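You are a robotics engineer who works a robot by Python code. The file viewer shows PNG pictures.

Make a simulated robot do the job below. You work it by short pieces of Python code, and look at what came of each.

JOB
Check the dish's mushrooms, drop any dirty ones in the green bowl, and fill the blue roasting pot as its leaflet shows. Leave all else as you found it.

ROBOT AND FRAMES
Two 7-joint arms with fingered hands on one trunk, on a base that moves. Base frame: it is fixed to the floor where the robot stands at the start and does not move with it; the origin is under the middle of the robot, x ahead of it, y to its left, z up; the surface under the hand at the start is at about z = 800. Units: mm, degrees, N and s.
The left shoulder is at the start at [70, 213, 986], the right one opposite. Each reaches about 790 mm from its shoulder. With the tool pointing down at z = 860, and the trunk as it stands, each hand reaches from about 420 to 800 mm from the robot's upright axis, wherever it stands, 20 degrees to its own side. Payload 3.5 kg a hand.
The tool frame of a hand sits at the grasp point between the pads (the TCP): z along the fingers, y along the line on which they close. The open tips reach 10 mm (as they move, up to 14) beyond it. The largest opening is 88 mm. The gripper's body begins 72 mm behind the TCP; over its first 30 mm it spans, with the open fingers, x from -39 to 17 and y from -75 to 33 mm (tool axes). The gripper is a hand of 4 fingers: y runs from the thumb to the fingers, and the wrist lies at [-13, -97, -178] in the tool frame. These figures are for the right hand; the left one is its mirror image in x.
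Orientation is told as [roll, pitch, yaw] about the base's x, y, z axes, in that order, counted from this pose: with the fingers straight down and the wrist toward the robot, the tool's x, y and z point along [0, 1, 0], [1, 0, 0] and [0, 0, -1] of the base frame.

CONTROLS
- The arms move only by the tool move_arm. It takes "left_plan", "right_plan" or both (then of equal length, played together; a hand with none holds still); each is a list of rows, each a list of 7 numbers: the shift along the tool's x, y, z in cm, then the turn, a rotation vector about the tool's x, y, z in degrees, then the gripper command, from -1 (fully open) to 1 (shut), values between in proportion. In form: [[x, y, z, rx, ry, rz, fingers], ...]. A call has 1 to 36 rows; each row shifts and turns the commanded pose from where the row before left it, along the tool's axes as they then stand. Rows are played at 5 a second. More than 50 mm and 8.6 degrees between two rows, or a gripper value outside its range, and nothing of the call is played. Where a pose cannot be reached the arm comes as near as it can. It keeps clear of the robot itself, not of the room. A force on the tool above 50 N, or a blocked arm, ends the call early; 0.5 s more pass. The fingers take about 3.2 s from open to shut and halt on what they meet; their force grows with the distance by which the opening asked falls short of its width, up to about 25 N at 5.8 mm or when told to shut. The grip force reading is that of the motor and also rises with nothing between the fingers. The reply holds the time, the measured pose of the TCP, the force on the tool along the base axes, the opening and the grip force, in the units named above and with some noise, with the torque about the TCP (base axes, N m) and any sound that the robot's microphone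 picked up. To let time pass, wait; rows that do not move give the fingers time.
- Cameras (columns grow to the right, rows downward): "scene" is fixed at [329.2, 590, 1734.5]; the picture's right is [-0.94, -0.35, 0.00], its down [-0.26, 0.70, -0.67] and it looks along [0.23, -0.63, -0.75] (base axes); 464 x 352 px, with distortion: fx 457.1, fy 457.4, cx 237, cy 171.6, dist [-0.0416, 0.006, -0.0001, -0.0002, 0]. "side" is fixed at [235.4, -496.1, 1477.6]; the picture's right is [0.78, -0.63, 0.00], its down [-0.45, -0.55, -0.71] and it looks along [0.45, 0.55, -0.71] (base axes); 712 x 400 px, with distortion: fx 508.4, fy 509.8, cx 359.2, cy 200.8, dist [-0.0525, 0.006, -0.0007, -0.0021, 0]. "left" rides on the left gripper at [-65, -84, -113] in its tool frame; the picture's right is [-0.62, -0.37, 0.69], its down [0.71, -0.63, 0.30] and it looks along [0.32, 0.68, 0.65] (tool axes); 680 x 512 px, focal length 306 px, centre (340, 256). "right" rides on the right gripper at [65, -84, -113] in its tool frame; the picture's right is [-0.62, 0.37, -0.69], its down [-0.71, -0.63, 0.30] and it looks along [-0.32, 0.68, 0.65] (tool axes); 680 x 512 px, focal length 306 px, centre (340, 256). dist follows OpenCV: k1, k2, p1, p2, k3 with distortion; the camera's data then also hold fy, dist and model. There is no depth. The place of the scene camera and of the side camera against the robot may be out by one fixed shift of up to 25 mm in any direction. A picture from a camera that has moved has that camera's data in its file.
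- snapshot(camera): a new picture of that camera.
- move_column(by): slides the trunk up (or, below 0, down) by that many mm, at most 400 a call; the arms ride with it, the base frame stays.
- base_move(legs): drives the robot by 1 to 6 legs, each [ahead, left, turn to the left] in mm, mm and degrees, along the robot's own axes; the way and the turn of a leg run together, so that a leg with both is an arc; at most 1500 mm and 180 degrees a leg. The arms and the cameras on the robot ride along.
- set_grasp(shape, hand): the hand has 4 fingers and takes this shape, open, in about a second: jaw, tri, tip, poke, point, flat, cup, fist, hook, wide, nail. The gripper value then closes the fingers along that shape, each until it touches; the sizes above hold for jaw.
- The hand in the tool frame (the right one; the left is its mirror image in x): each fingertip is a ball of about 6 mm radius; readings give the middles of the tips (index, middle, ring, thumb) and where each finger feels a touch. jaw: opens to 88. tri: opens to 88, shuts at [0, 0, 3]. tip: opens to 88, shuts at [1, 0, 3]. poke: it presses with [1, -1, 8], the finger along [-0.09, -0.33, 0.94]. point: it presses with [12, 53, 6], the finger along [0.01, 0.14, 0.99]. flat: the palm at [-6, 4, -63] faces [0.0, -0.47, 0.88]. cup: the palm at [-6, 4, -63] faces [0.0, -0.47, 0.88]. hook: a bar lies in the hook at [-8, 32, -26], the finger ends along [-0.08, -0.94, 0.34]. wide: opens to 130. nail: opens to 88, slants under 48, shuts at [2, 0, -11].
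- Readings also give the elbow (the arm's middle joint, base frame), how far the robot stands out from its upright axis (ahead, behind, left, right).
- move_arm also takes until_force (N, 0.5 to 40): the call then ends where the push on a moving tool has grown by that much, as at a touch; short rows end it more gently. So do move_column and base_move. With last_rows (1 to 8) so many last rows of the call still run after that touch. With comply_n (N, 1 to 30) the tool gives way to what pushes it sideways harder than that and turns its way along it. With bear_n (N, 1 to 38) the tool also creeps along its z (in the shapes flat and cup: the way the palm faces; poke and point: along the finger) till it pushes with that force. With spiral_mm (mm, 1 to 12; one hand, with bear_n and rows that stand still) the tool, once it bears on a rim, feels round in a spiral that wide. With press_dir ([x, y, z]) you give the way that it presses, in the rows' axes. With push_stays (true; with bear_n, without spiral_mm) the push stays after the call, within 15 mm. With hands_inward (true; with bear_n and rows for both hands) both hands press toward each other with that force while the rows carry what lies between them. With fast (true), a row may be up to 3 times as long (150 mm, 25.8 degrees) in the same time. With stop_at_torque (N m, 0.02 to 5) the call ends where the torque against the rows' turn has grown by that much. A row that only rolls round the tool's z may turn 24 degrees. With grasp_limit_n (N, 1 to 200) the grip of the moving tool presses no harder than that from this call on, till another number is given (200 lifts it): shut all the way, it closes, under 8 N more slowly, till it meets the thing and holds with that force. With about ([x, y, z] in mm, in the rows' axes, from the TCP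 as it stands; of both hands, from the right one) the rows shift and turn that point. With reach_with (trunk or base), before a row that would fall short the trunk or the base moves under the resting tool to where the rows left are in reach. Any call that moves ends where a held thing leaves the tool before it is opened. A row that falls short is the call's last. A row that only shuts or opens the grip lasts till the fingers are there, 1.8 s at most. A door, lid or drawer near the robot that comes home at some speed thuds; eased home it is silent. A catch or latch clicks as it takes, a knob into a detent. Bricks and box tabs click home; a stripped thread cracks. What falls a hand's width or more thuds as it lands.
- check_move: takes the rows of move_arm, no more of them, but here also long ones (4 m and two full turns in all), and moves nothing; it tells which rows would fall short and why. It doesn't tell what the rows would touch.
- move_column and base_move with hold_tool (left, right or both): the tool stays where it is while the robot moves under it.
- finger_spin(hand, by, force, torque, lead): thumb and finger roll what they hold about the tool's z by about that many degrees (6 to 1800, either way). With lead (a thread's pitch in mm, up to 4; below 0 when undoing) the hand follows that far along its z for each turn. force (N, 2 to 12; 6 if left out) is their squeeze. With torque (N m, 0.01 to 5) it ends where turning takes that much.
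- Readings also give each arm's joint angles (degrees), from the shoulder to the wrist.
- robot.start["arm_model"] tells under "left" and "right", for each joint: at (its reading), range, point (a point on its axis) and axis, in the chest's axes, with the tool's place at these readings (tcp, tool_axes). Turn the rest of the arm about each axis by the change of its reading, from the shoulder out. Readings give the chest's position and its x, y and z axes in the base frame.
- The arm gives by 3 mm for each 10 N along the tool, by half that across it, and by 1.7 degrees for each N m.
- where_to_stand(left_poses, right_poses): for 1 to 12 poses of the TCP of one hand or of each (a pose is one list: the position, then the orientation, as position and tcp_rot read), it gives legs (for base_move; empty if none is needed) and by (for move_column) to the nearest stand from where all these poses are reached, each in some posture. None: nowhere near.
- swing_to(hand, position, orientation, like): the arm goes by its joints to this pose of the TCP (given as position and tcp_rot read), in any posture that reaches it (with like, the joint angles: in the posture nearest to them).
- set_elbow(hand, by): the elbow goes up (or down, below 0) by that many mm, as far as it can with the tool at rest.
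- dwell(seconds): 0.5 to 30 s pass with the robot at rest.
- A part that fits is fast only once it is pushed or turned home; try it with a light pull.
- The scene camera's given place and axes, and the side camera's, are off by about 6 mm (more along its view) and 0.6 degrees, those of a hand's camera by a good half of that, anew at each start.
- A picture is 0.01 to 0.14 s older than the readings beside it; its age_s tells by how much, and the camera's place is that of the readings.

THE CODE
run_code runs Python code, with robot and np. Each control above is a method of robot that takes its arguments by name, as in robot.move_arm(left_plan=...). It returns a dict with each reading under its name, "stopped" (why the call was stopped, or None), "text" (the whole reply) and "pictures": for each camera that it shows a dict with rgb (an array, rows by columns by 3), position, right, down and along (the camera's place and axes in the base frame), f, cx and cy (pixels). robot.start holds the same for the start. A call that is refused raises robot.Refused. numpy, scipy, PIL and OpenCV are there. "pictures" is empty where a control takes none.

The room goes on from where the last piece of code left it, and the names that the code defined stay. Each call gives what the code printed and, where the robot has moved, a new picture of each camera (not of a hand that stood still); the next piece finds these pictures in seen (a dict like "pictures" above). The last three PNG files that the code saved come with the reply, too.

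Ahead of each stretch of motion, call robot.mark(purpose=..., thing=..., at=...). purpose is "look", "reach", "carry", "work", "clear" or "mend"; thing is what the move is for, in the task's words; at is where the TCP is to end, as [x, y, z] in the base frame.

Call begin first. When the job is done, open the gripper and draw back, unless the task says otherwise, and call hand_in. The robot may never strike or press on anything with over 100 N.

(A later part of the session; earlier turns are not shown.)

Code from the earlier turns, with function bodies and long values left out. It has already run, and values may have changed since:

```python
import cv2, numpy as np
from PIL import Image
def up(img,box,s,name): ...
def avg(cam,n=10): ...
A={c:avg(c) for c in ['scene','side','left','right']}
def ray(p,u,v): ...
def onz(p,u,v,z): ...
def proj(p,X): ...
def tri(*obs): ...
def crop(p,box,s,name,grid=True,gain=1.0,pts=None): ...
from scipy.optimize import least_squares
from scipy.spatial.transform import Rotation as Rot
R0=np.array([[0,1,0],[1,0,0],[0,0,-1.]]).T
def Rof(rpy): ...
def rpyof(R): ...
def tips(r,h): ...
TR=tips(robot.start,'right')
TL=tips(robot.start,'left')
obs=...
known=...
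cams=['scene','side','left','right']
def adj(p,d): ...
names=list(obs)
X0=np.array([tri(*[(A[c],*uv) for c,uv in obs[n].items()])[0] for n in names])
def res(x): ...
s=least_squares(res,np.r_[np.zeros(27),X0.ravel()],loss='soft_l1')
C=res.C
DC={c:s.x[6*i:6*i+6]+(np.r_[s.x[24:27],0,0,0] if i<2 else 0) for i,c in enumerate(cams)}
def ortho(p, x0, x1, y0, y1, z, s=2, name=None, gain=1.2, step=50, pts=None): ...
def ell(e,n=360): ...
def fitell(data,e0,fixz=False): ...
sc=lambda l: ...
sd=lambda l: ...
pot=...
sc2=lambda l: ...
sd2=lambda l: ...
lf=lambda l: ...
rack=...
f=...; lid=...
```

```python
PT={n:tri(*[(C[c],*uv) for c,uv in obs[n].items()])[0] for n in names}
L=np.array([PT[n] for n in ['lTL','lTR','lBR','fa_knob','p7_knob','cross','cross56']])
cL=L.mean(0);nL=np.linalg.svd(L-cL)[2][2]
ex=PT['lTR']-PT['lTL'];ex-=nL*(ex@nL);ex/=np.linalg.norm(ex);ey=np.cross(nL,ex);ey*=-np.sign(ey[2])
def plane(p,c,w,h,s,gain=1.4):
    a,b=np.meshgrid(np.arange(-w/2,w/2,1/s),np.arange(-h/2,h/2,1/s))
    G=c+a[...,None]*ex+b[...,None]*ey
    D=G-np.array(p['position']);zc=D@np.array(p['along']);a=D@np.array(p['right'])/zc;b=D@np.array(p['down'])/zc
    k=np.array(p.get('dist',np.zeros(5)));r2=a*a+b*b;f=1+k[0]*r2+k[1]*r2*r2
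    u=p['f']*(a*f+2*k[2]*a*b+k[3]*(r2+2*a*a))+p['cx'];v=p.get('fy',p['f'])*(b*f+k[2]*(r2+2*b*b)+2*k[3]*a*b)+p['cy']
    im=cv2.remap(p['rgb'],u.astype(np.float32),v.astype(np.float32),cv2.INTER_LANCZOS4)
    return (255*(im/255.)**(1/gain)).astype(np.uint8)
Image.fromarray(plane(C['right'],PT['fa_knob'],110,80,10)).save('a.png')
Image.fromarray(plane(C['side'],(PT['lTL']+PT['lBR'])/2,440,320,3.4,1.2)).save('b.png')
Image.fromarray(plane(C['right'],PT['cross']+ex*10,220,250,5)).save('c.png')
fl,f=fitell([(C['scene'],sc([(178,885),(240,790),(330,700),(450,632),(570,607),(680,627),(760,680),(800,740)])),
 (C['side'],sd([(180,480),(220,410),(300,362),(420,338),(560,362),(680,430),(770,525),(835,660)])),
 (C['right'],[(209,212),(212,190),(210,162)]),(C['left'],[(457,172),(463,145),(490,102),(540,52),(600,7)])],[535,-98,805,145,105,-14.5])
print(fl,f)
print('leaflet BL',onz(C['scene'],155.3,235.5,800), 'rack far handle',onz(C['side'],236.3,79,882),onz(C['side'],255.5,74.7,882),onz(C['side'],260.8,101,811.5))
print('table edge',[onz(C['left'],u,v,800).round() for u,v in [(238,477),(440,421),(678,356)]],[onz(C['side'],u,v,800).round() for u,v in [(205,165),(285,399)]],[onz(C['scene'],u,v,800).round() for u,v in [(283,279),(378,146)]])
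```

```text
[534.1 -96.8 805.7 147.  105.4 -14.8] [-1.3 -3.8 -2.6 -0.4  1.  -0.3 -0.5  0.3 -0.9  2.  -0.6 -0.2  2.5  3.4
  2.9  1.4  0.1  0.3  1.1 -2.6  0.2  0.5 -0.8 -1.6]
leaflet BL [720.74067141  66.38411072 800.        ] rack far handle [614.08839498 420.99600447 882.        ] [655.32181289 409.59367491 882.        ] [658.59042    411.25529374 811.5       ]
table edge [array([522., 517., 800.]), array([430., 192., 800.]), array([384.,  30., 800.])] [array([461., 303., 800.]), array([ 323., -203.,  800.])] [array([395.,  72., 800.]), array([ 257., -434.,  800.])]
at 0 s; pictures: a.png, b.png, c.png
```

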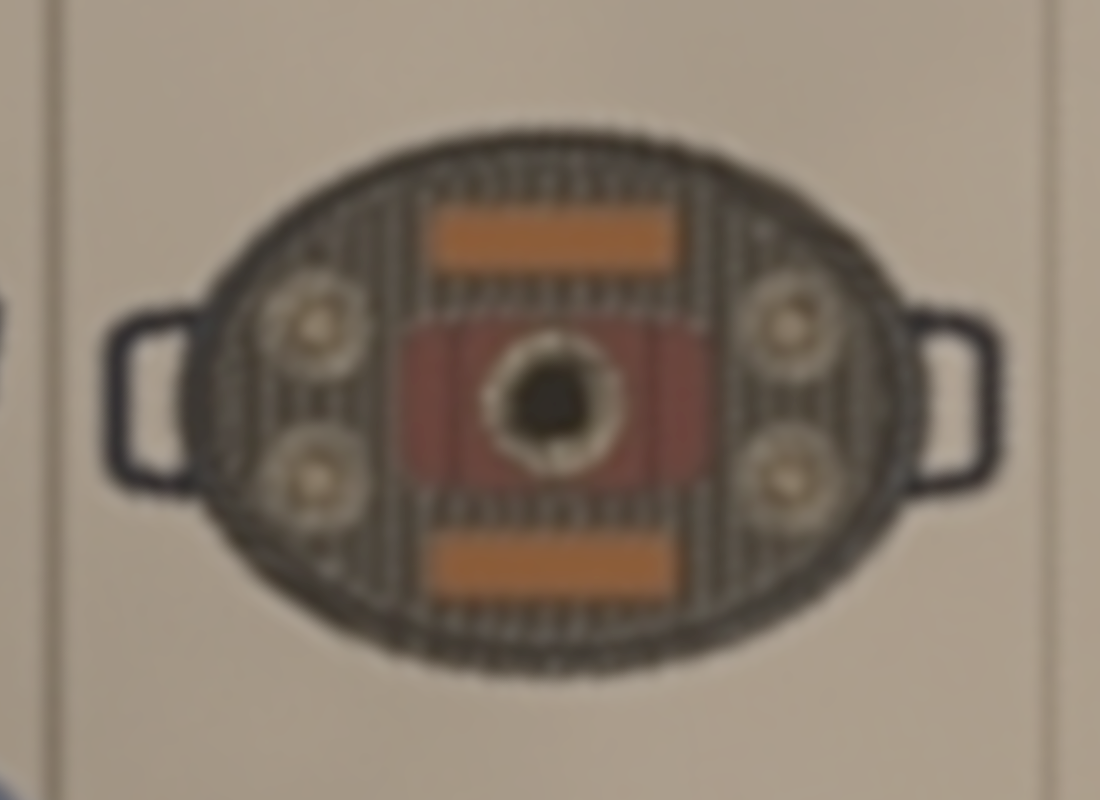

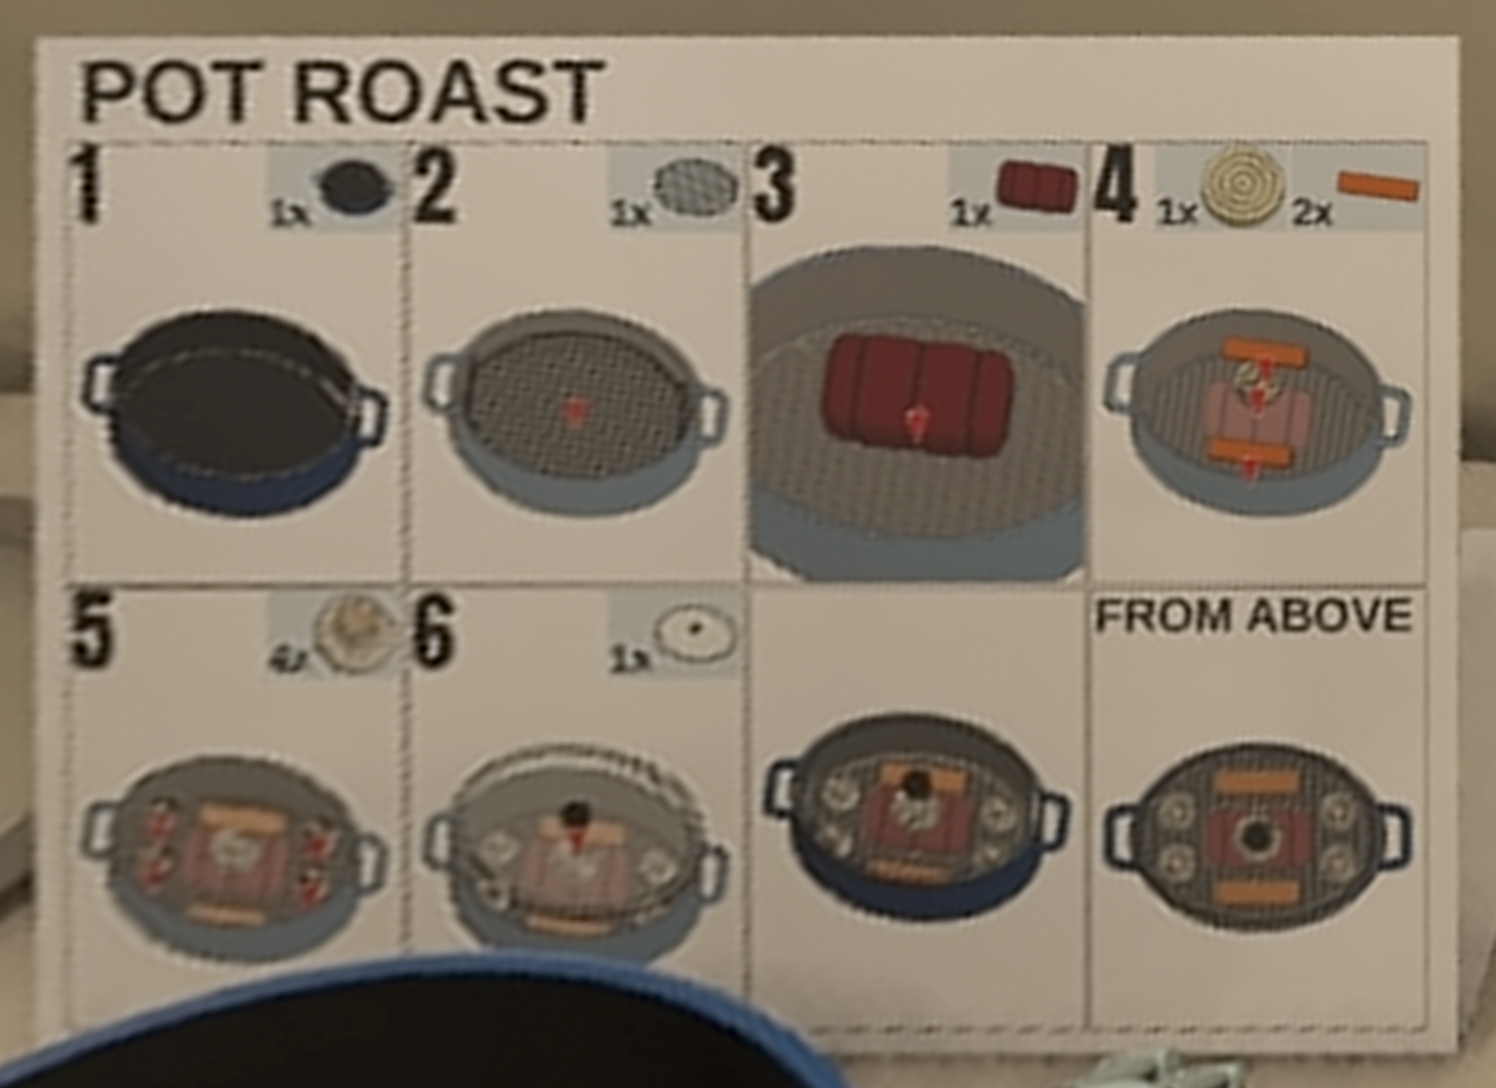

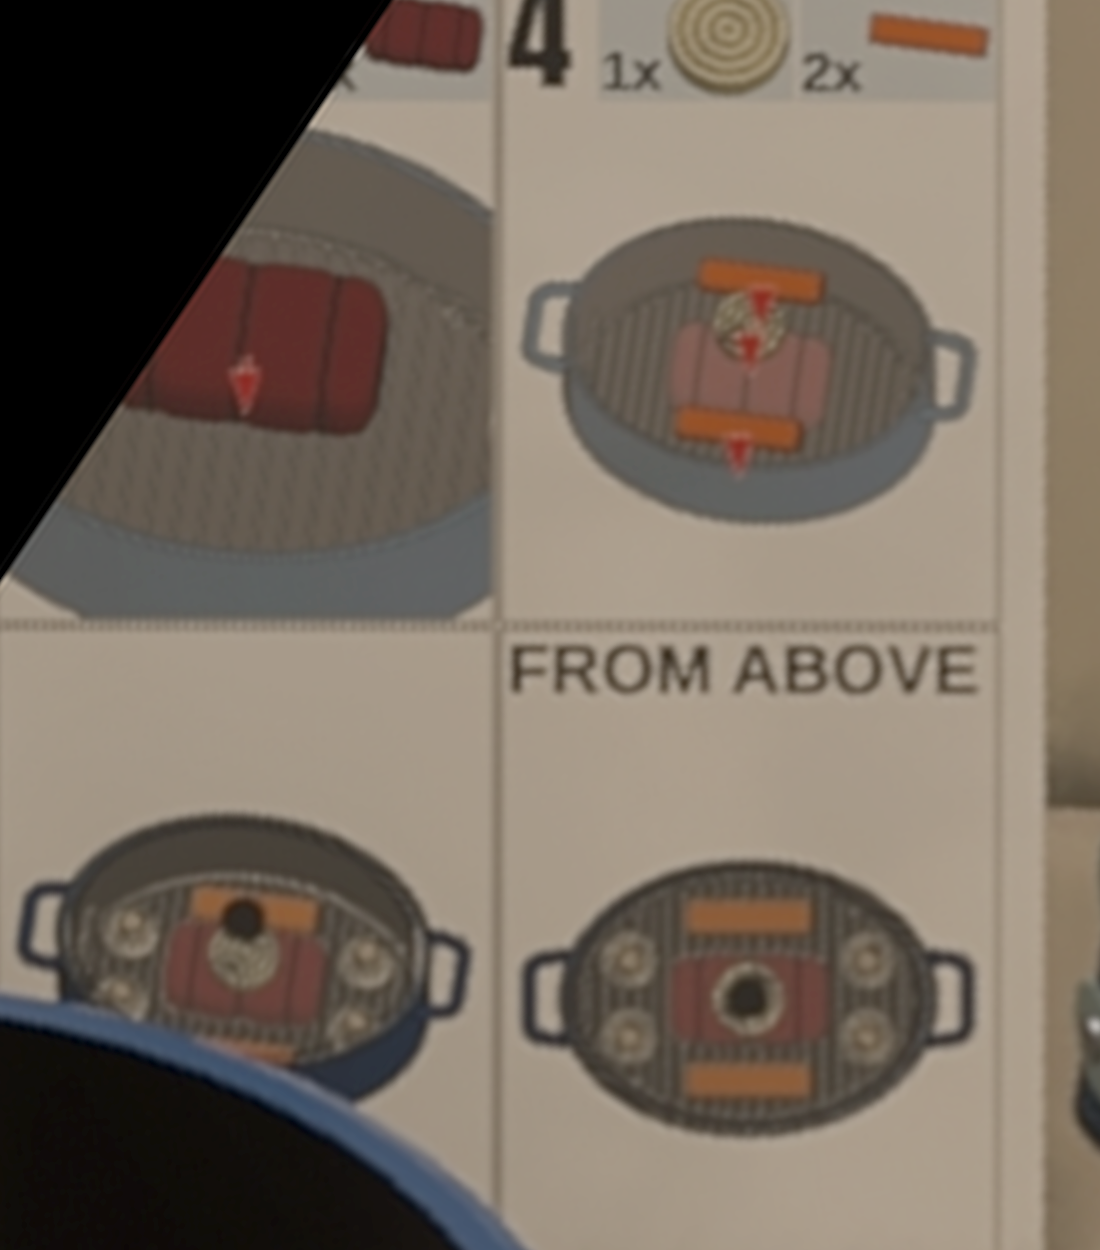

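```python
from scipy.spatial.transform import Slerp
from scipy.ndimage import gaussian_filter1d
S={'r':robot.start}
GR={'left':-1.,'right':-1.}
def g(w,mx=88.): return float(np.clip(1-2*w/mx,-1,1))
def cur(h): r=S['r'];return np.array(r[h+'_position'],float),Rof(r[h+'_tcp_rot'])
def asR(o): o=np.array(o,float);return o if o.shape==(3,3) else Rof(o)
def dense(h,wps,start=None,M=200):
    p,R=start if start is not None else cur(h)
    Ps=[p];Rs=[R];Gs=[GR[h]]
    for w in wps:
        Ps.append(np.array(w[0],float) if w[0] is not None else Ps[-1]);Rs.append(asR(w[1]) if w[1] is not None else Rs[-1]);Gs.append(w[2] if len(w)>2 and w[2] is not None else Gs[-1])
    return np.array(Ps),Rot.from_matrix(np.array(Rs)),np.array(Gs)
def plan(W,v=40.,w=7.5,blend=0.6,ease=True,nmin=1,starts={}):
    # W: {hand: waypoints}; same number of waypoints for both hands. v mm/row, w deg/row
    D={h:dense(h,W[h],starts.get(h)) for h in W}
    seg=np.max([np.maximum(np.linalg.norm(np.diff(P,axis=0),axis=1)/v,np.degrees((R[:-1].inv()*R[1:]).magnitude())/w) for P,R,G in D.values()],0)
    seg=np.maximum(seg,1e-3);T=np.r_[0,np.cumsum(seg)];tot=T[-1]
    n=max(nmin,int(np.ceil(tot+(1.6 if ease else 0))))
    sp=np.ones(n)
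    if ease and n>=3:
        sp[0]=.5;sp[-1]=.3
        if n>=4: sp[-2]=.7
    tt=np.r_[0,np.cumsum(sp)]/sp.sum()*tot
    dt=tot/600;td=np.linspace(0,tot,601);out={};poses={}
    for h,(P,R,G) in D.items():
        Pd=np.stack([np.interp(td,T,P[:,i]) for i in range(3)],1)
        Q=Slerp(T,R)(np.clip(td,0,tot)).as_quat()
        for i in range(1,len(Q)):
            if Q[i]@Q[i-1]<0:Q[i]*=-1
        Y=np.c_[Pd,Q]
        if blend>0 and len(P)>2:
            sg=min(blend/dt,140);pad=min(int(4*sg)+1,600)
            Yp=np.r_[2*Y[0]-Y[pad:0:-1],Y,2*Y[-1]-Y[-2:-pad-2:-1]]
            Y=gaussian_filter1d(Yp,sg,axis=0)[pad:-pad]
        Ys=np.stack([np.interp(tt,td,Y[:,i]) for i in range(7)],1)
        Pr=Ys[:,:3];Rr=Rot.from_quat(Ys[:,3:]);Gr=np.interp(tt,T,G)
        rows=[]
        for i in range(n):
            d=Rr[i].inv().apply(Pr[i+1]-Pr[i])/10;rv=np.degrees((Rr[i].inv()*Rr[i+1]).as_rotvec())
            rows.append([*map(float,d),*map(float,rv),float(Gr[i+1])])
        out[h+'_plan']=rows;poses[h]=(Pr,Rr,Gr)
    plan.poses=poses
    return out
def show(r,hs=('left','right')):
    print('t',r.get('clock'),'stopped:',r['stopped'],'| base',r.get('robot x, y, heading'),'chest z',r.get('chest position',[0,0,0])[2])
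    for h in hs: print(h,r[h+'_position'],r[h+'_tcp_rot'],'F',r[h+'_ft_force'],'T',r[h+'_torque'],'w',r[h+'_width'],'gf',r[h+'_grasp_force'],'\n  tips',r[h+'_fingertips'],'q',r[h+'_joint angles'])
    std=set(robot.start.keys())
    for k in r:
        if k not in std: print('  ',k,':',r[k])
    for l in r['text'].split('\n'):
        if l.split(':')[0] not in r: print('  >',l)
def run(rows,quiet=False,**kw):
    n=len(next(iter(rows.values())))
    for i in range(0,n,36):
        part={k:v[i:i+36] for k,v in rows.items()}
        r=robot.move_arm(**part,**kw);S['r']=r
        for k,v in part.items(): GR[k[:-5]]=v[-1][6]
        if r['stopped']: break
    if not quiet: show(r,[k[:-5] for k in rows])
    return r
def go(h,wps,v=40.,w=7.5,blend=.6,ease=True,nmin=1,hold=0,**kw):
    rows=plan({h:wps},v,w,blend,ease,nmin)
    for k in rows: rows[k]+=[[0,0,0,0,0,0,rows[k][-1][6]]]*hold
    return run(rows,**kw)
def chk(W,**kw):
    rows=plan(W,**kw);n=len(next(iter(rows.values())))
    if n>36:
        f=n/33;kw=dict(kw);kw['v']=kw.get('v',40)*f;kw['w']=kw.get('w',7.5)*f;rows=plan(W,**kw)
    t=robot.check_move(**rows)['text'];print(n,'rows:',t);return t
def grip(h,val,n=1,**kw): return run({h+'_plan':[[0,0,0,0,0,0,val]]*n},**kw)
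print(robot.snapshot(camera='right').keys())
chk({'right':[([380,-337,905],[0,0,0],g(40)),([383,-339,834],[0,0,0],g(40)),([383,-339,900],[0,0,0]),([270,-630,900],[0,0,-30])]})
a=ortho(C['right'],340,500,-520,-300,838,3,step=10);b=ortho(C['right'],340,500,-520,-300,820,3,step=10)
Image.fromarray(np.hstack([a,b])).save('a.png')
for z in (840,850,860): print(z,onz(C['scene'],373.3,87.3,z),np.linalg.norm(onz(C['scene'],352,84,z)-onz(C['scene'],395,89,z)))
MS=[onz(C['scene'],u,v,838).round(1) for u,v in [(307,139.6),(317,126),(329.3,112.5),(330.3,147.6),(337.2,133.8),(347.7,121.3)]]
print(MS)
```

```text
dict_keys(['stopped', 'text', 'taken', 'pictures'])
16 rows: every row is in reach
right fingertips at the last pose, as now bent (base frame): [[314.0, -650.0, 900.0], [308.0, -663.0, 899.0], [301.0, -675.0, 902.0], [226.0, -605.0, 900.0]]
840 [ 313.28338016 -650.84272439  840.        ] 134.61228788899166
850 [ 313.33746091 -636.95444265  850.        ] 133.10165078186063
860 [ 313.39154165 -623.0661609   860.        ] 131.59101367472968
[array([ 451.9, -348.3,  838. ]), array([ 438.7, -413.4,  838. ]), array([ 418.2, -484.5,  838. ]), array([ 383.5, -339.9,  838. ]), array([ 377. , -401.4,  838. ]), array([ 359. , -464.8,  838. ])]
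at 0 s; pictures: scene, side, a.png
```

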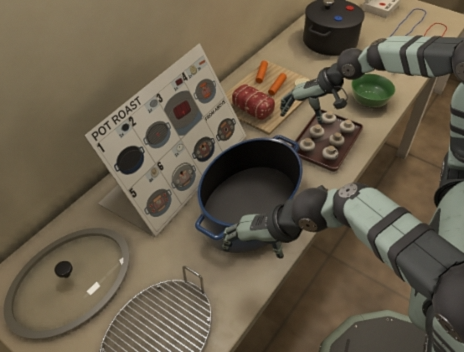

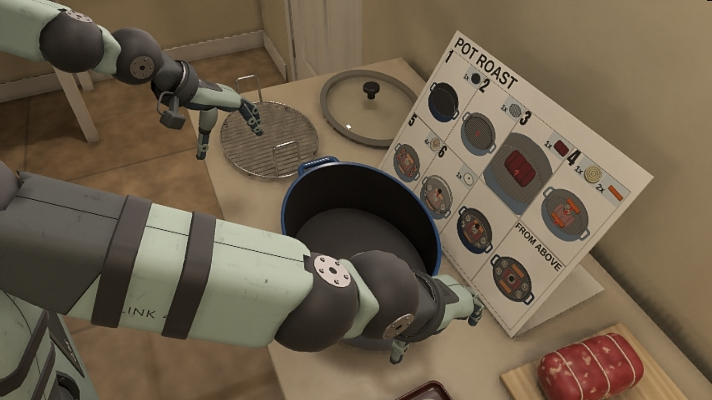

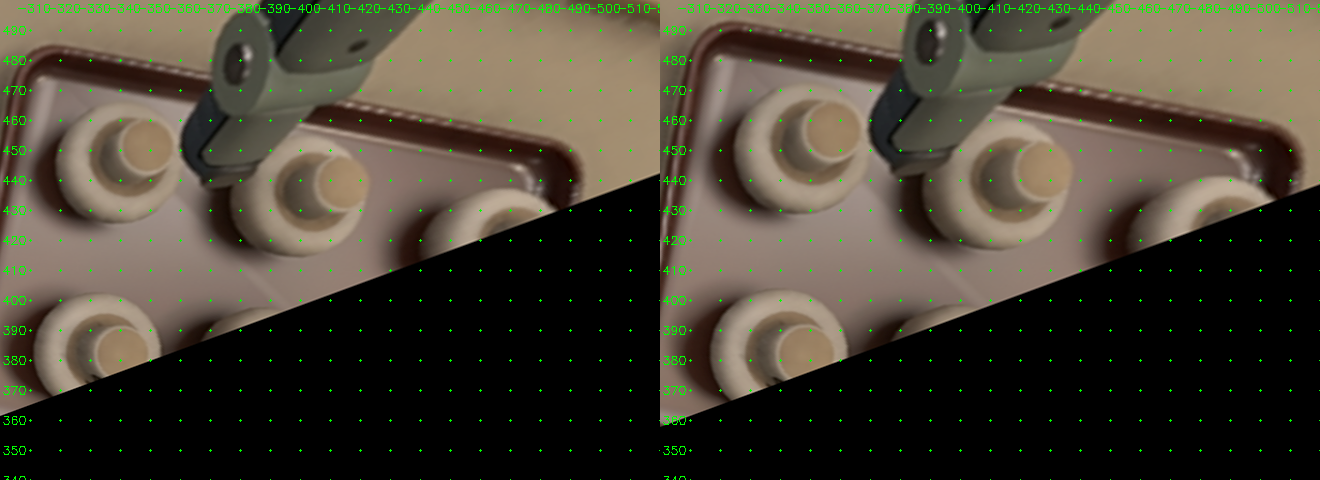

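```python
# hand-camera corrections kept in the camera's own axes
HC={}
for c in('left','right'):
    B=np.array([A[c][k] for k in('right','down','along')]);HC[c]=(B@DC[c][:3],B@DC[c][3:])
def fix(c,p):
    if c in('scene','side'): return adj(p,DC[c])
    B=np.array([p[k] for k in('right','down','along')]);return adj(p,np.r_[B.T@HC[c][0],B.T@HC[c][1]])
def look(c,n=6): return fix(c,avg(c,n))
robot.mark(purpose='reach',thing='dirty mushroom',at=[383,-339,834])
r=robot.set_grasp(shape='tri',hand='right');S['r']=r;show(r,['right'])
r=go('right',[([381,-338,900],[0,0,-15],g(44))],v=30)
V1=look('right');crop(V1,(0,0,680,512),2,'a.png',grid=False,gain=1.3,pts=MS)
```

```text
t 0.9 stopped: None | base [-2.0, -0.2, 0.1] chest z 985.5
right [470.4, -306.1, 952.6] [0.0, 0.1, 0.0] F [0.1, 0.2, -0.5] T [0.01, 0.0, -0.01] w 86.4 gf 0.0 
  tips [[7.1, 48.9, 1.5], [-6.4, 50.0, 2.7], [-20.7, -6.3, -44.4], [-0.4, -50.6, 0.8]] q [169.9, -5.1, -30.8, 117.7, -26.8, -18.7, -9.6]
t 3.2 stopped: None | base [-2.0, -0.2, 0.1] chest z 985.3
right [379.7, -338.7, 901.3] [0.2, 0.1, -15.0] F [0.7, -0.6, 0.0] T [0.01, 0.03, 0.02] w 42.9 gf 0.0 
  tips [[7.5, 27.2, 3.6], [-8.5, 27.7, 3.4], [-21.2, -6.1, -46.2], [0.0, -27.6, 2.6]] q [170.2, -13.6, -45.2, 139.2, -31.0, -5.0, -10.7]
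   right joints allow a turn about the tool's z of : [0.0, -180.0]
at 3 s; pictures: scene, right, side, a.png
```

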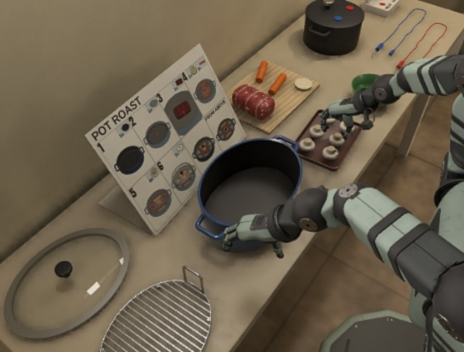

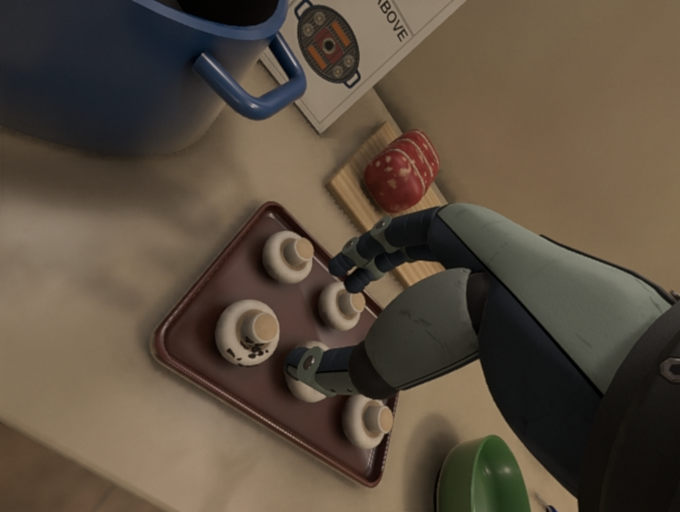

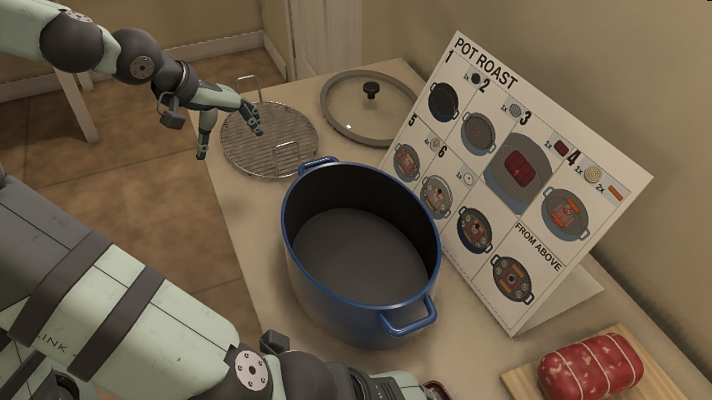

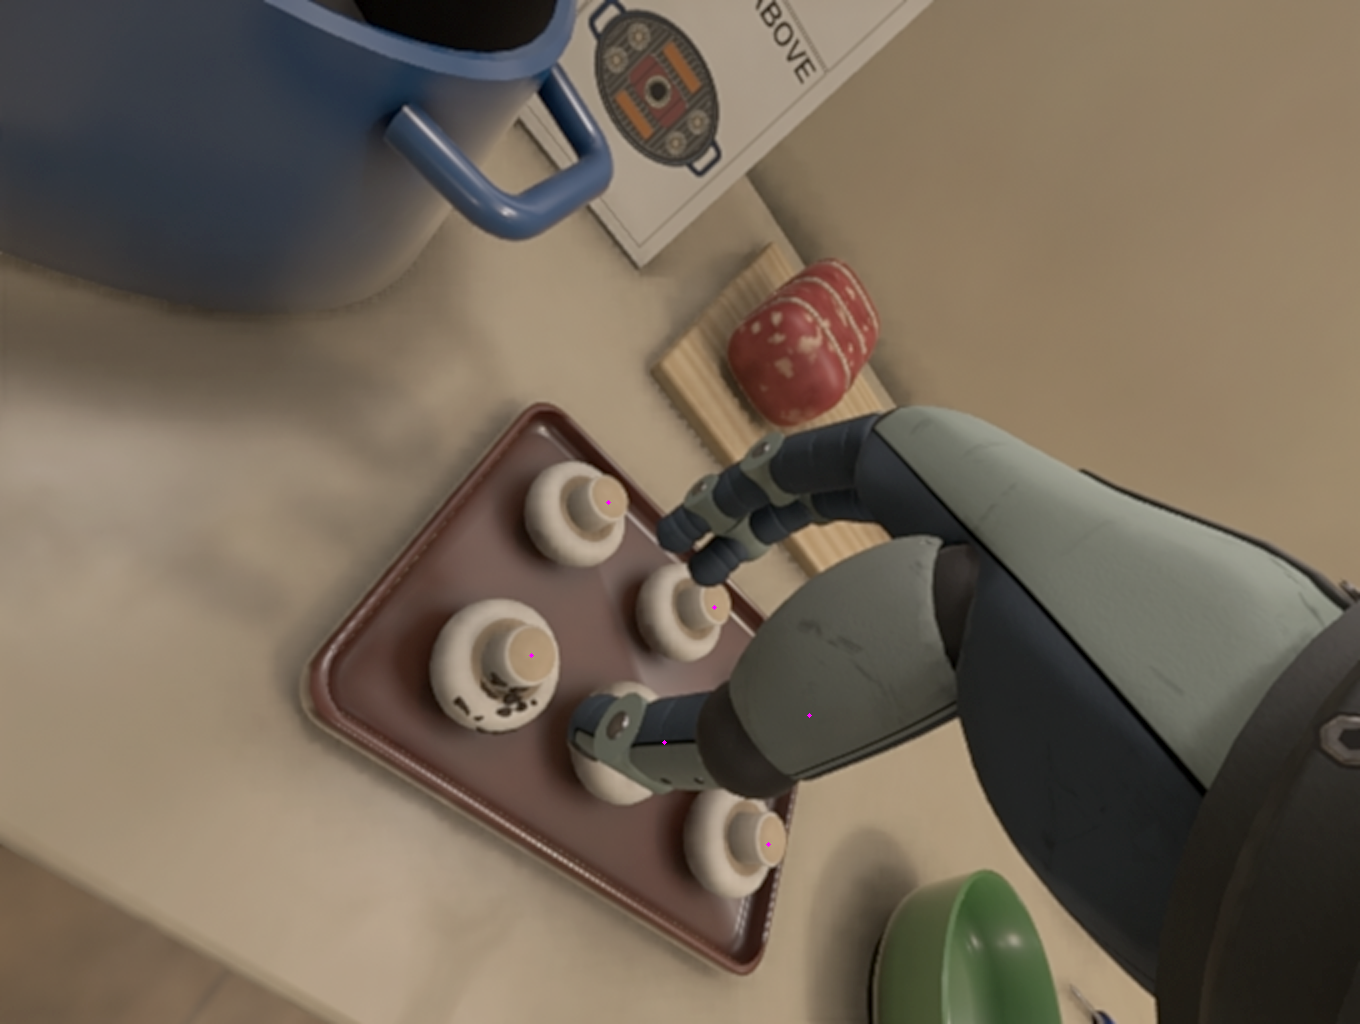

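```python
def zon(p,u,v,xy):
    o,r=ray(p,u,v);t=((np.array(xy[:2])-o[:2])@r[:2])/(r[:2]@r[:2]);return (o+t*r).round(1)
print(zon(V1,251.5,329.5,MS[3]),zon(C['right'],240.5,396,MS[0]),zon(V1,247,332.5,MS[3]))
print(tri((V1,266,327),(C['right'],173,498),(C['scene'],330.3,147.6)))
def fitcirc(data,e0):
    def r(e): return [np.linalg.norm(onz(p,u,v,e[2])[:2]-e[:2])-e[3] for p,uvs in data for u,v in uvs]
    q=least_squares(r,e0);return q.x.round(1),np.round(q.fun,1)
bowl,f=fitcirc([(C['scene'],[(220+x/7-.5,40+y/7-.5) for x,y in [(924,310),(950,375),(1020,415),(1100,426),(1190,400),(1224,340),(1180,275),(1080,238)]]),(V1,[(x/2-.5,y/2-.5) for x,y in [(943,1010),(947,940),(965,885),(990,871),(1020,900),(1045,960),(1059,1020)]])],[313,-637,850,66])
print(bowl,f)
SC1=look('scene');SD1=look('side')
r=go('right',[([383.3,-339.5,860],[0,0,-15],g(40)),([383.3,-339.5,835],[0,0,-15],g(36))],v=22)
V=look('right',3);crop(V,(200,200,480,460),4,'a.png',grid=False,gain=1.3)
```

```text
[ 384.5 -339.1  820.7] [ 451.  -348.9  820.9] [ 383.6 -339.8  814. ]
(array([ 383.1, -339. ,  839.3]), [0.5, 0.5, 0.4])
[ 316.6 -635.2  854.5   67.7] [-2.8  1.7  3.1  1.2 -1.7 -0.3  2.   1.2 -2.5 -1.6  0.   1.8  1.1 -0.9
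 -2.2]
t 4.5 stopped: None | base [-2.0, -0.2, 0.1] chest z 985.5
right [383.5, -340.9, 835.7] [-0.3, -0.2, -14.9] F [-0.9, 0.3, 0.6] T [0.0, -0.01, 0.0] w 36.6 gf 0.0 
  tips [[7.6, 23.9, 1.9], [-8.1, 23.8, 3.5], [-20.9, -6.1, -47.6], [-0.2, -26.0, 2.1]] q [158.9, -7.5, -43.1, 142.5, -30.9, 11.4, -14.2]
   right joints allow a turn about the tool's z of : [10.0, -210.0]
at 5 s; pictures: scene, right, side, a.png
```

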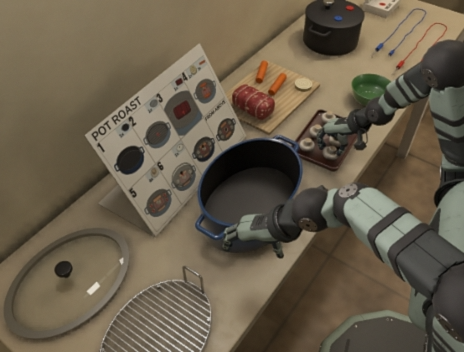

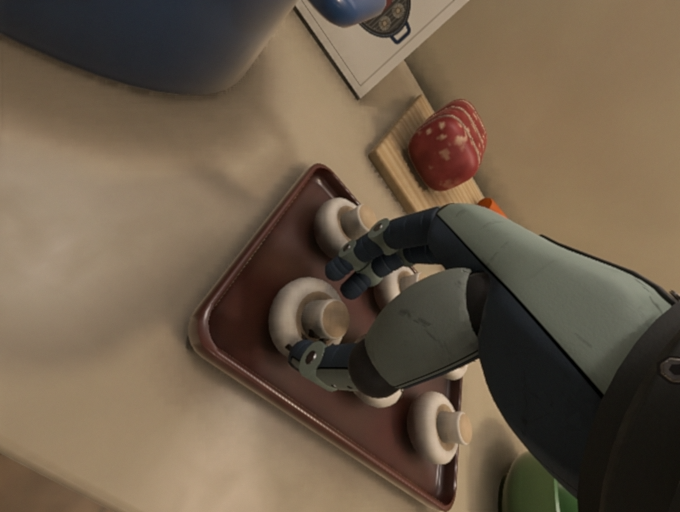

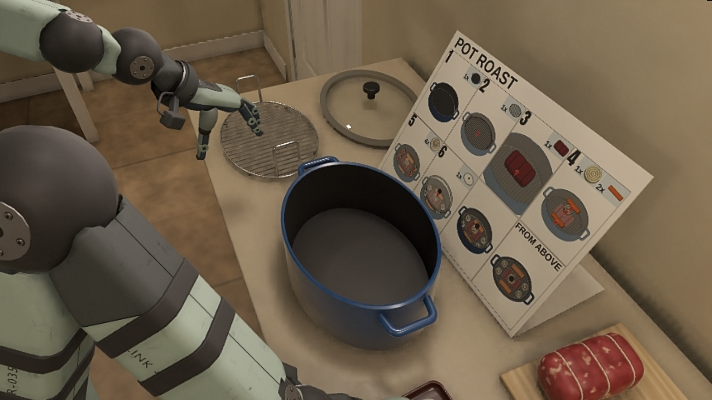

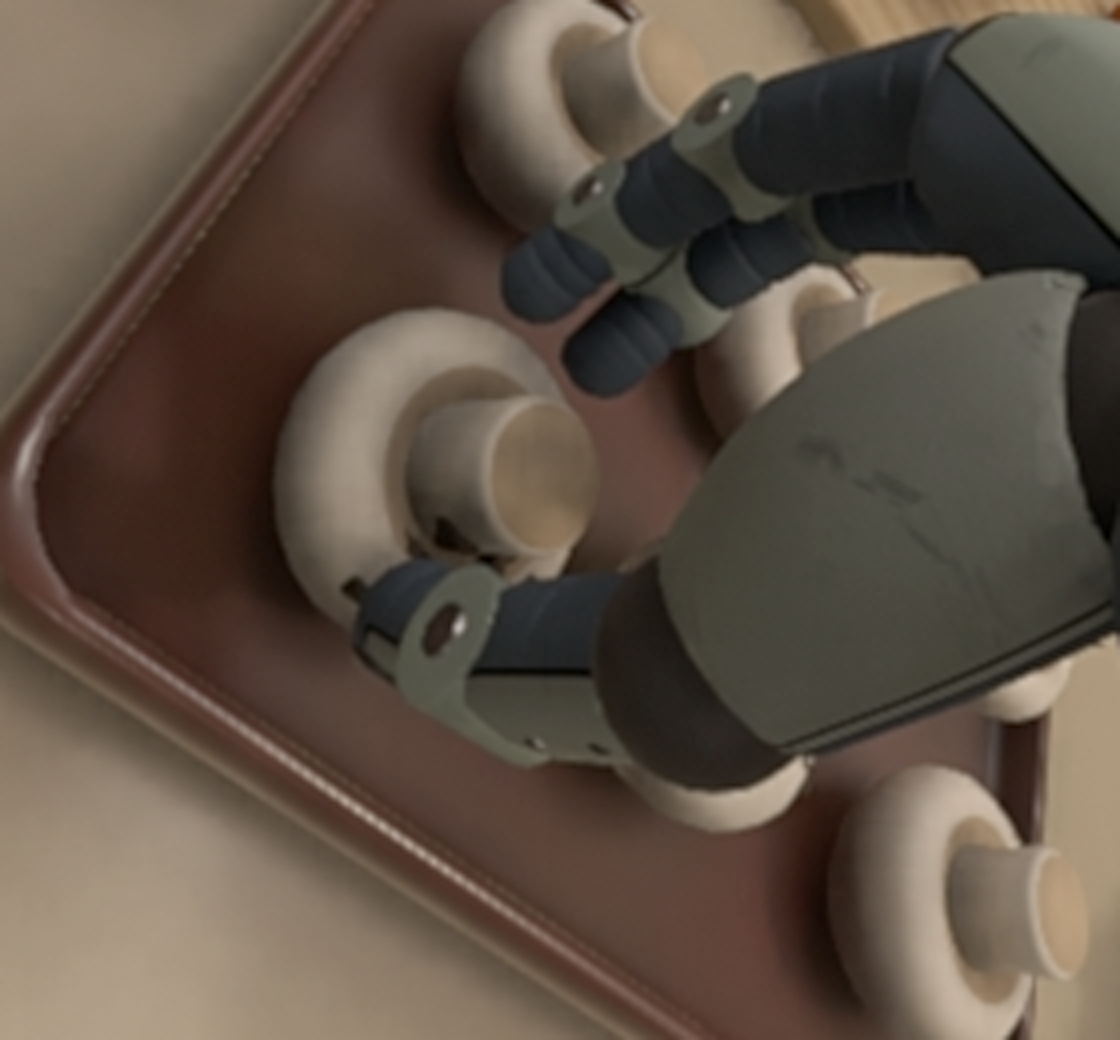

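```python
r=run({'right_plan':[[0.1,0,0.15,0,0,0,g(30)],[0,0,0,0,0,0,1]]},grasp_limit_n=8)
W={'right':[([383,-345,885],[0,0,-15],1),([360,-480,925],[0,0,15]),([317,-635,905],[0,0,50]),([317,-635,862],[0,0,55])]}
chk(W)
V=look('right',3);crop(V,(200,200,480,460),4,'a.png',grid=False,gain=1.3)
```

```text
t 5.8 stopped: None | base [-2.0, -0.2, 0.1] chest z 985.5
right [383.5, -338.3, 834.4] [-0.3, -0.2, -14.9] F [0.0, -0.4, 2.5] T [0.01, -0.01, 0.01] w 30.2 gf 6.0 
  tips [[7.9, 19.6, 3.2], [-7.5, 21.2, 3.0], [-20.8, -6.6, -52.3], [-0.4, -18.7, 2.1]] q [158.7, -7.7, -42.7, 142.7, -30.8, 11.8, -13.9]
   right_touch : [[4.0, 15.8, 5.3], [-7.1, 16.9, 5.1], None, [0.0, -17.6, 5.1]]
   right joints allow a turn about the tool's z of : [10.0, -210.0]
13 rows: right hand would fall short: row 11, 12 (row 11: the arm would meet the robot's body; short by 28.0 mm and 6.0 degrees; another posture of the arm reaches the last pose; with reach_with the robot looks for a place from which the rows are in reach)
right fingertips at the last pose, as now bent (base frame): [[323.0, -615.0, 858.0], [336.0, -623.0, 858.0], [331.0, -652.0, 913.0], [306.0, -651.0, 859.0]]
at 6 s; pictures: scene, right, side, a.png
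```

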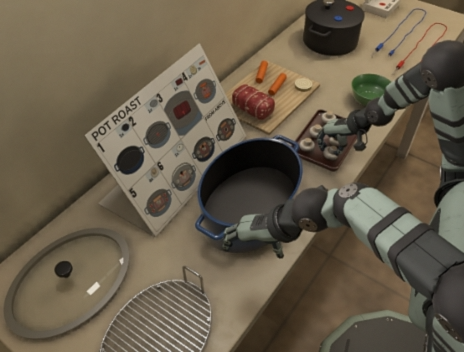

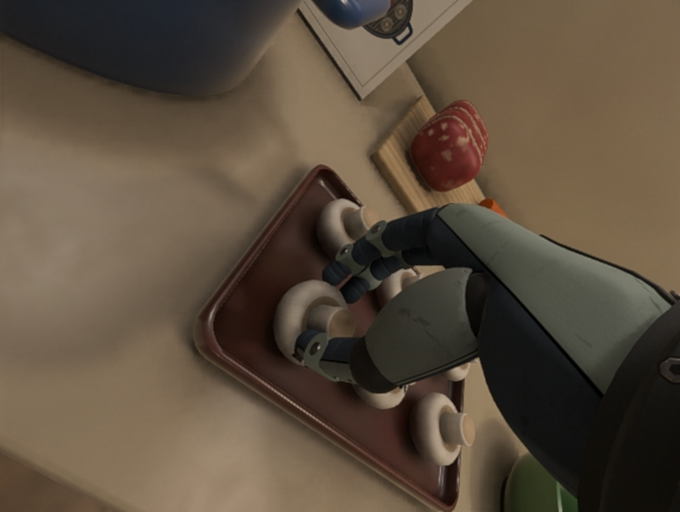

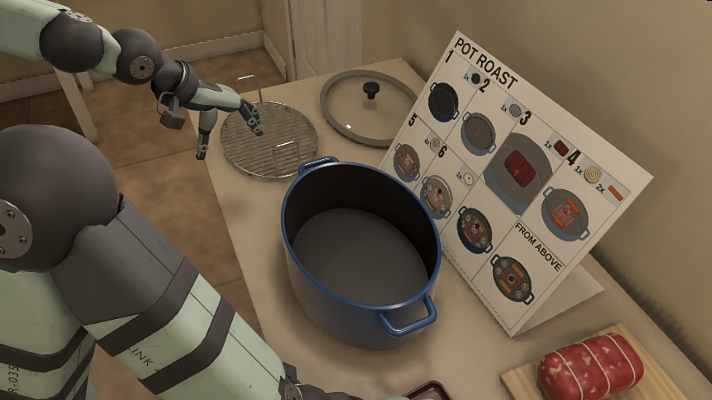

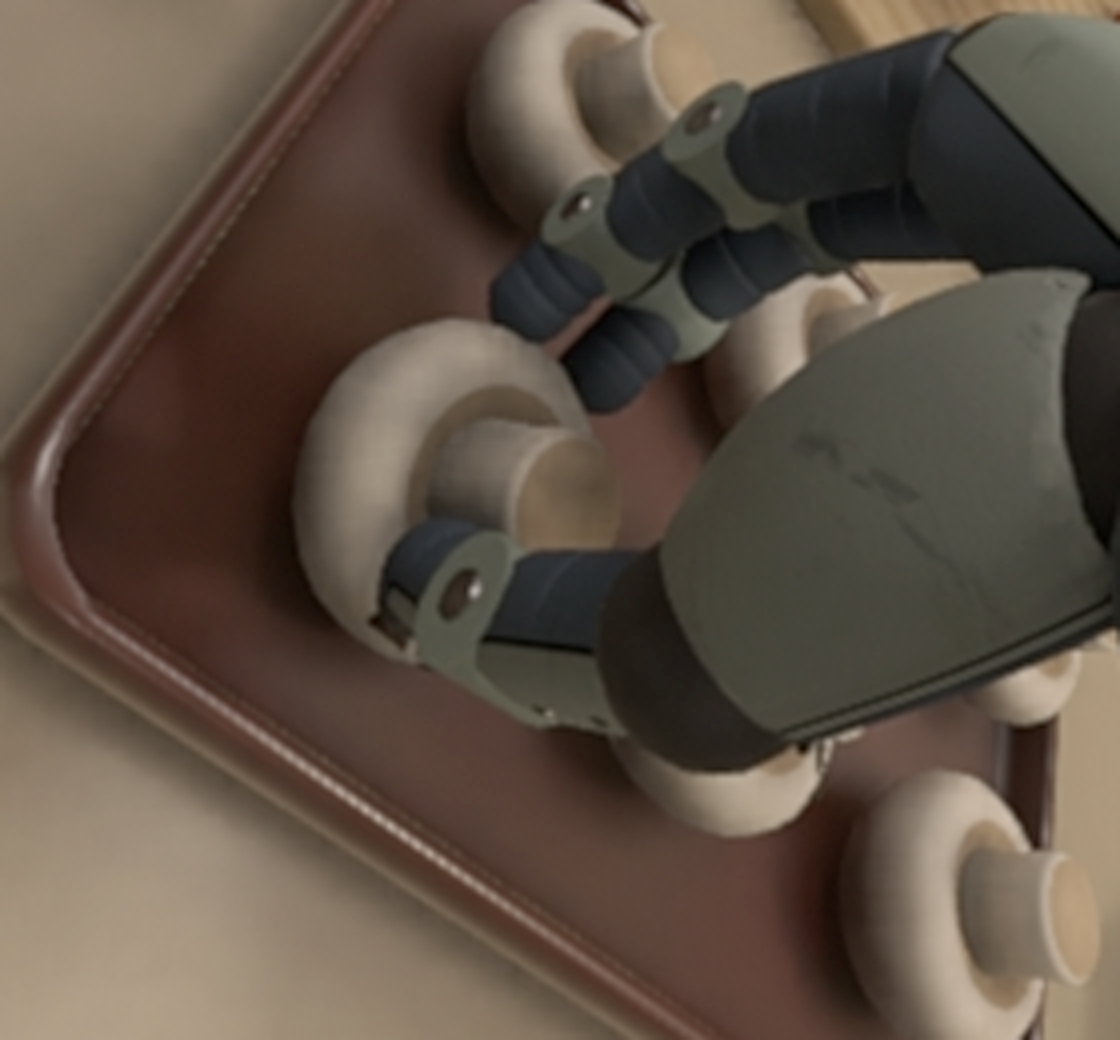

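```python
robot.mark(purpose='carry',thing='dirty mushroom',at=[317,-635,862])
r=go('right',[([383.5,-338.5,858],[0,0,-15],1)],v=15)
V2=look('right',3);crop(V2,(200,200,480,460),4,'a.png',grid=False,gain=1.3)
```

```text
t 6.8 stopped: stopped in row 4 (right hand): the held thing left the tool; the commanded pose is now the measured one | base [-2.0, -0.2, 0.1] chest z 985.4
right [383.9, -339.3, 854.6] [0.2, 0.2, -14.9] F [-0.1, -0.5, 0.0] T [-0.01, -0.03, 0.0] w 17.2 gf 0.0 
  tips [[6.6, 15.9, 3.3], [-8.2, 14.7, 3.1], [-21.4, -5.9, -48.9], [-0.3, -13.0, 1.8]] q [162.4, -9.4, -43.8, 141.8, -31.0, 6.2, -13.1]
   right joints allow a turn about the tool's z of : [10.0, -210.0]
   stopped in row 4 (right hand) : the held thing left the tool; the commanded pose is now the measured one
at 7 s; pictures: scene, right, side, a.png
```

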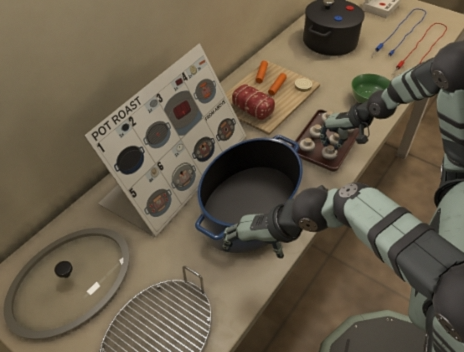

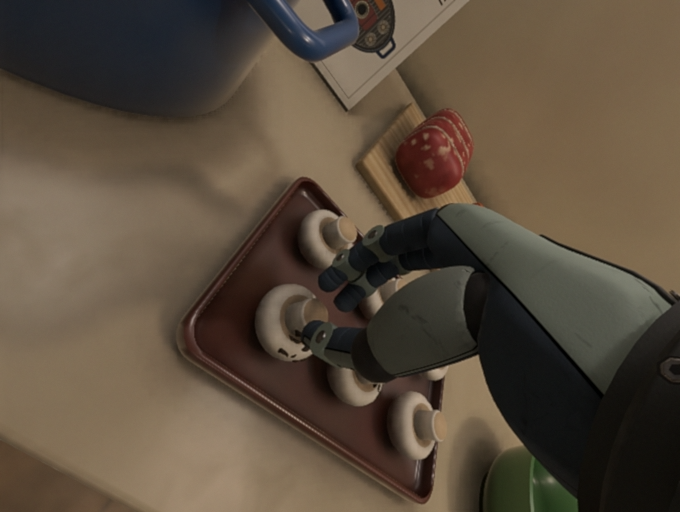

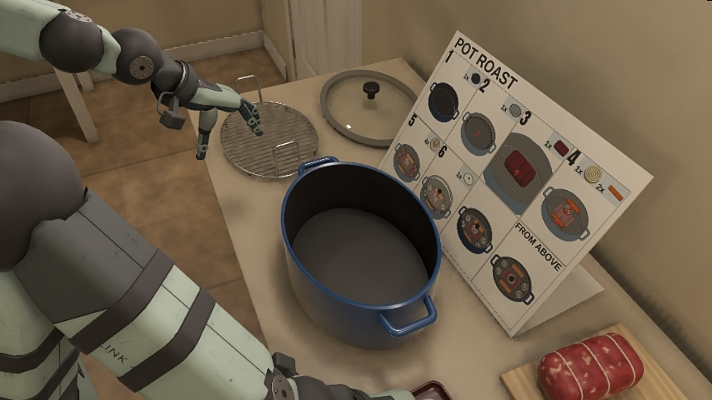

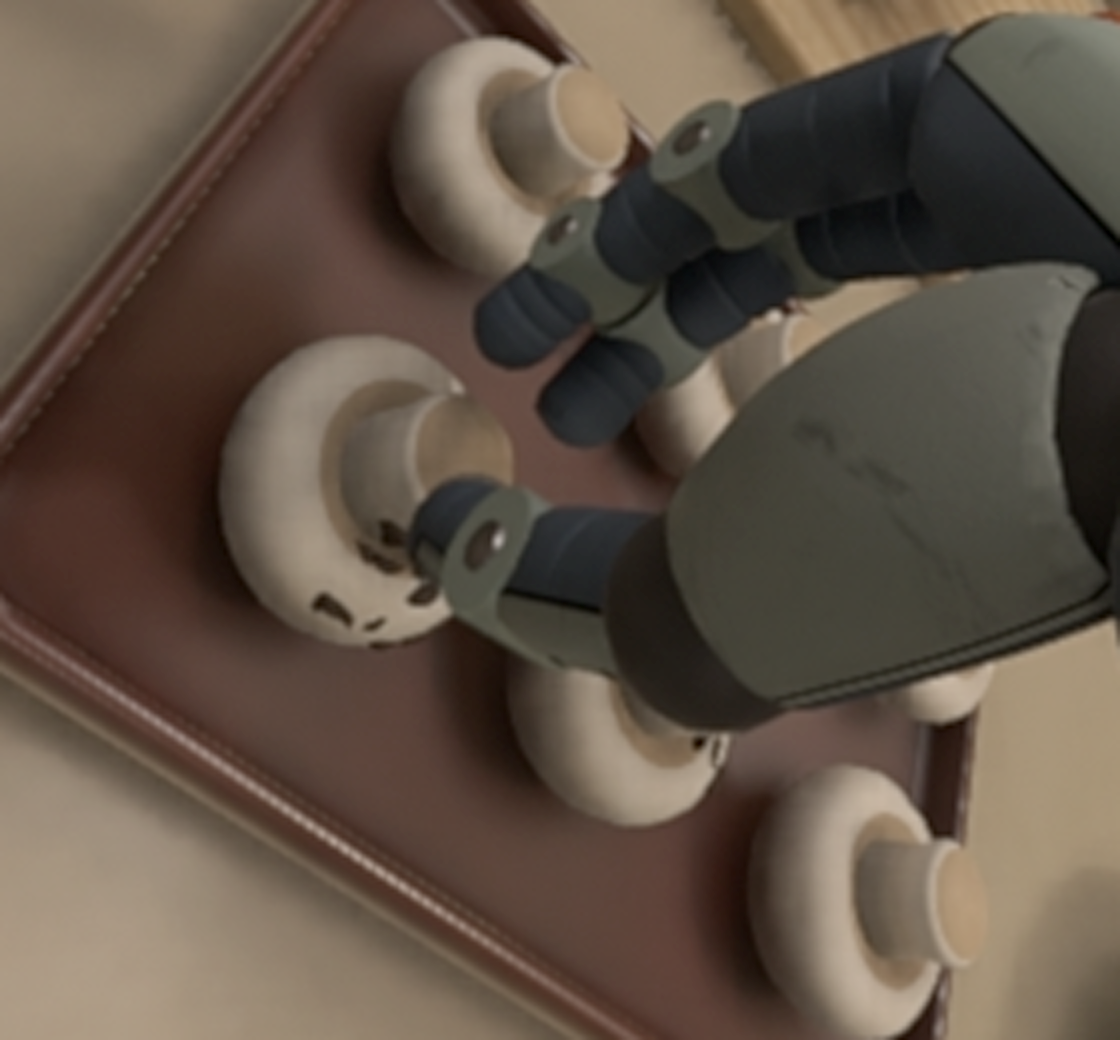

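```python
print(onz(V2,200+463/4-.5,200+455/4-.5,839))
print('dish corner',tri((V1,271,203),(C['right'],238,330.5),(C['side'],432.5,381)))
a=ortho(V1,300,500,-520,-280,814,3,step=20);b=ortho(V2,300,500,-520,-280,814,3,step=20)
Image.fromarray(np.hstack([a,b])).save('a.png')
```

```text
[ 385.37253735 -341.54766293  839.        ]
dish corner (array([ 489. , -315.7,  817.7]), [0.7, 1.0, 0.4])
at 7 s; pictures: a.png
```

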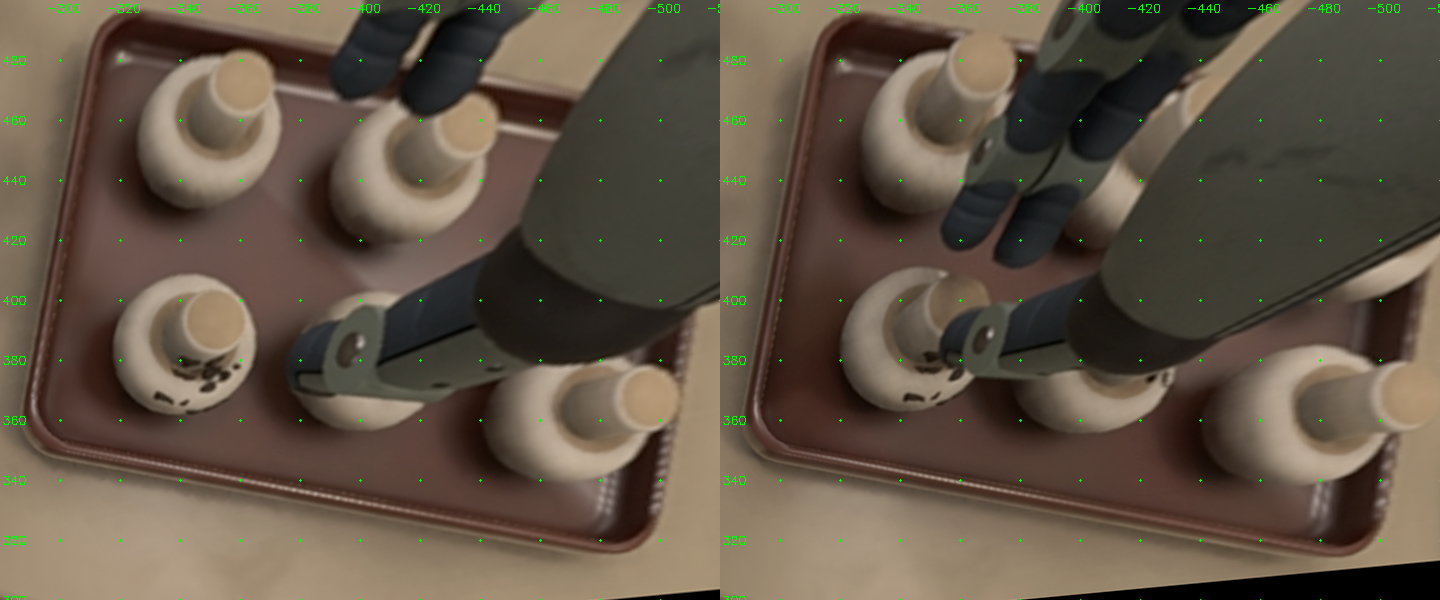

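```python
GR['right']=g(17)
for yb in (45,30,15,0):
    print(yb);chk({'right':[([384.5,-340.5,856],[0,0,30],g(56)),([384.5,-340.5,817],[0,0,30]),([383,-345,885],[0,0,30],1),([360,-480,920],[0,0,30]),([317,-635,905],[0,0,yb]),([317,-635,850],[0,0,yb])]})
```

```text
45
20 rows: right hand would fall short: row 18 (row 18: the arm would meet the robot's body; short by 26.0 mm and 2.0 degrees; another posture of the arm reaches the last pose; with reach_with the robot looks for a place from which the rows are in reach)
right fingertips at the last pose, as now bent (base frame): [[316.0, -623.0, 846.0], [327.0, -634.0, 846.0], [326.0, -654.0, 897.0], [309.0, -641.0, 847.0]]
30
20 rows: every row is in reach
right fingertips at the last pose, as now bent (base frame): [[319.0, -623.0, 846.0], [327.0, -637.0, 846.0], [321.0, -656.0, 897.0], [308.0, -639.0, 847.0]]
15
20 rows: every row is in reach
right fingertips at the last pose, as now bent (base frame): [[321.0, -625.0, 846.0], [325.0, -640.0, 846.0], [315.0, -656.0, 897.0], [307.0, -637.0, 847.0]]
0
20 rows: every row is in reach
right fingertips at the last pose, as now bent (base frame): [[324.0, -627.0, 846.0], [324.0, -643.0, 846.0], [309.0, -655.0, 897.0], [307.0, -634.0, 847.0]]
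at 7 s; pictures: scene, right, side
```

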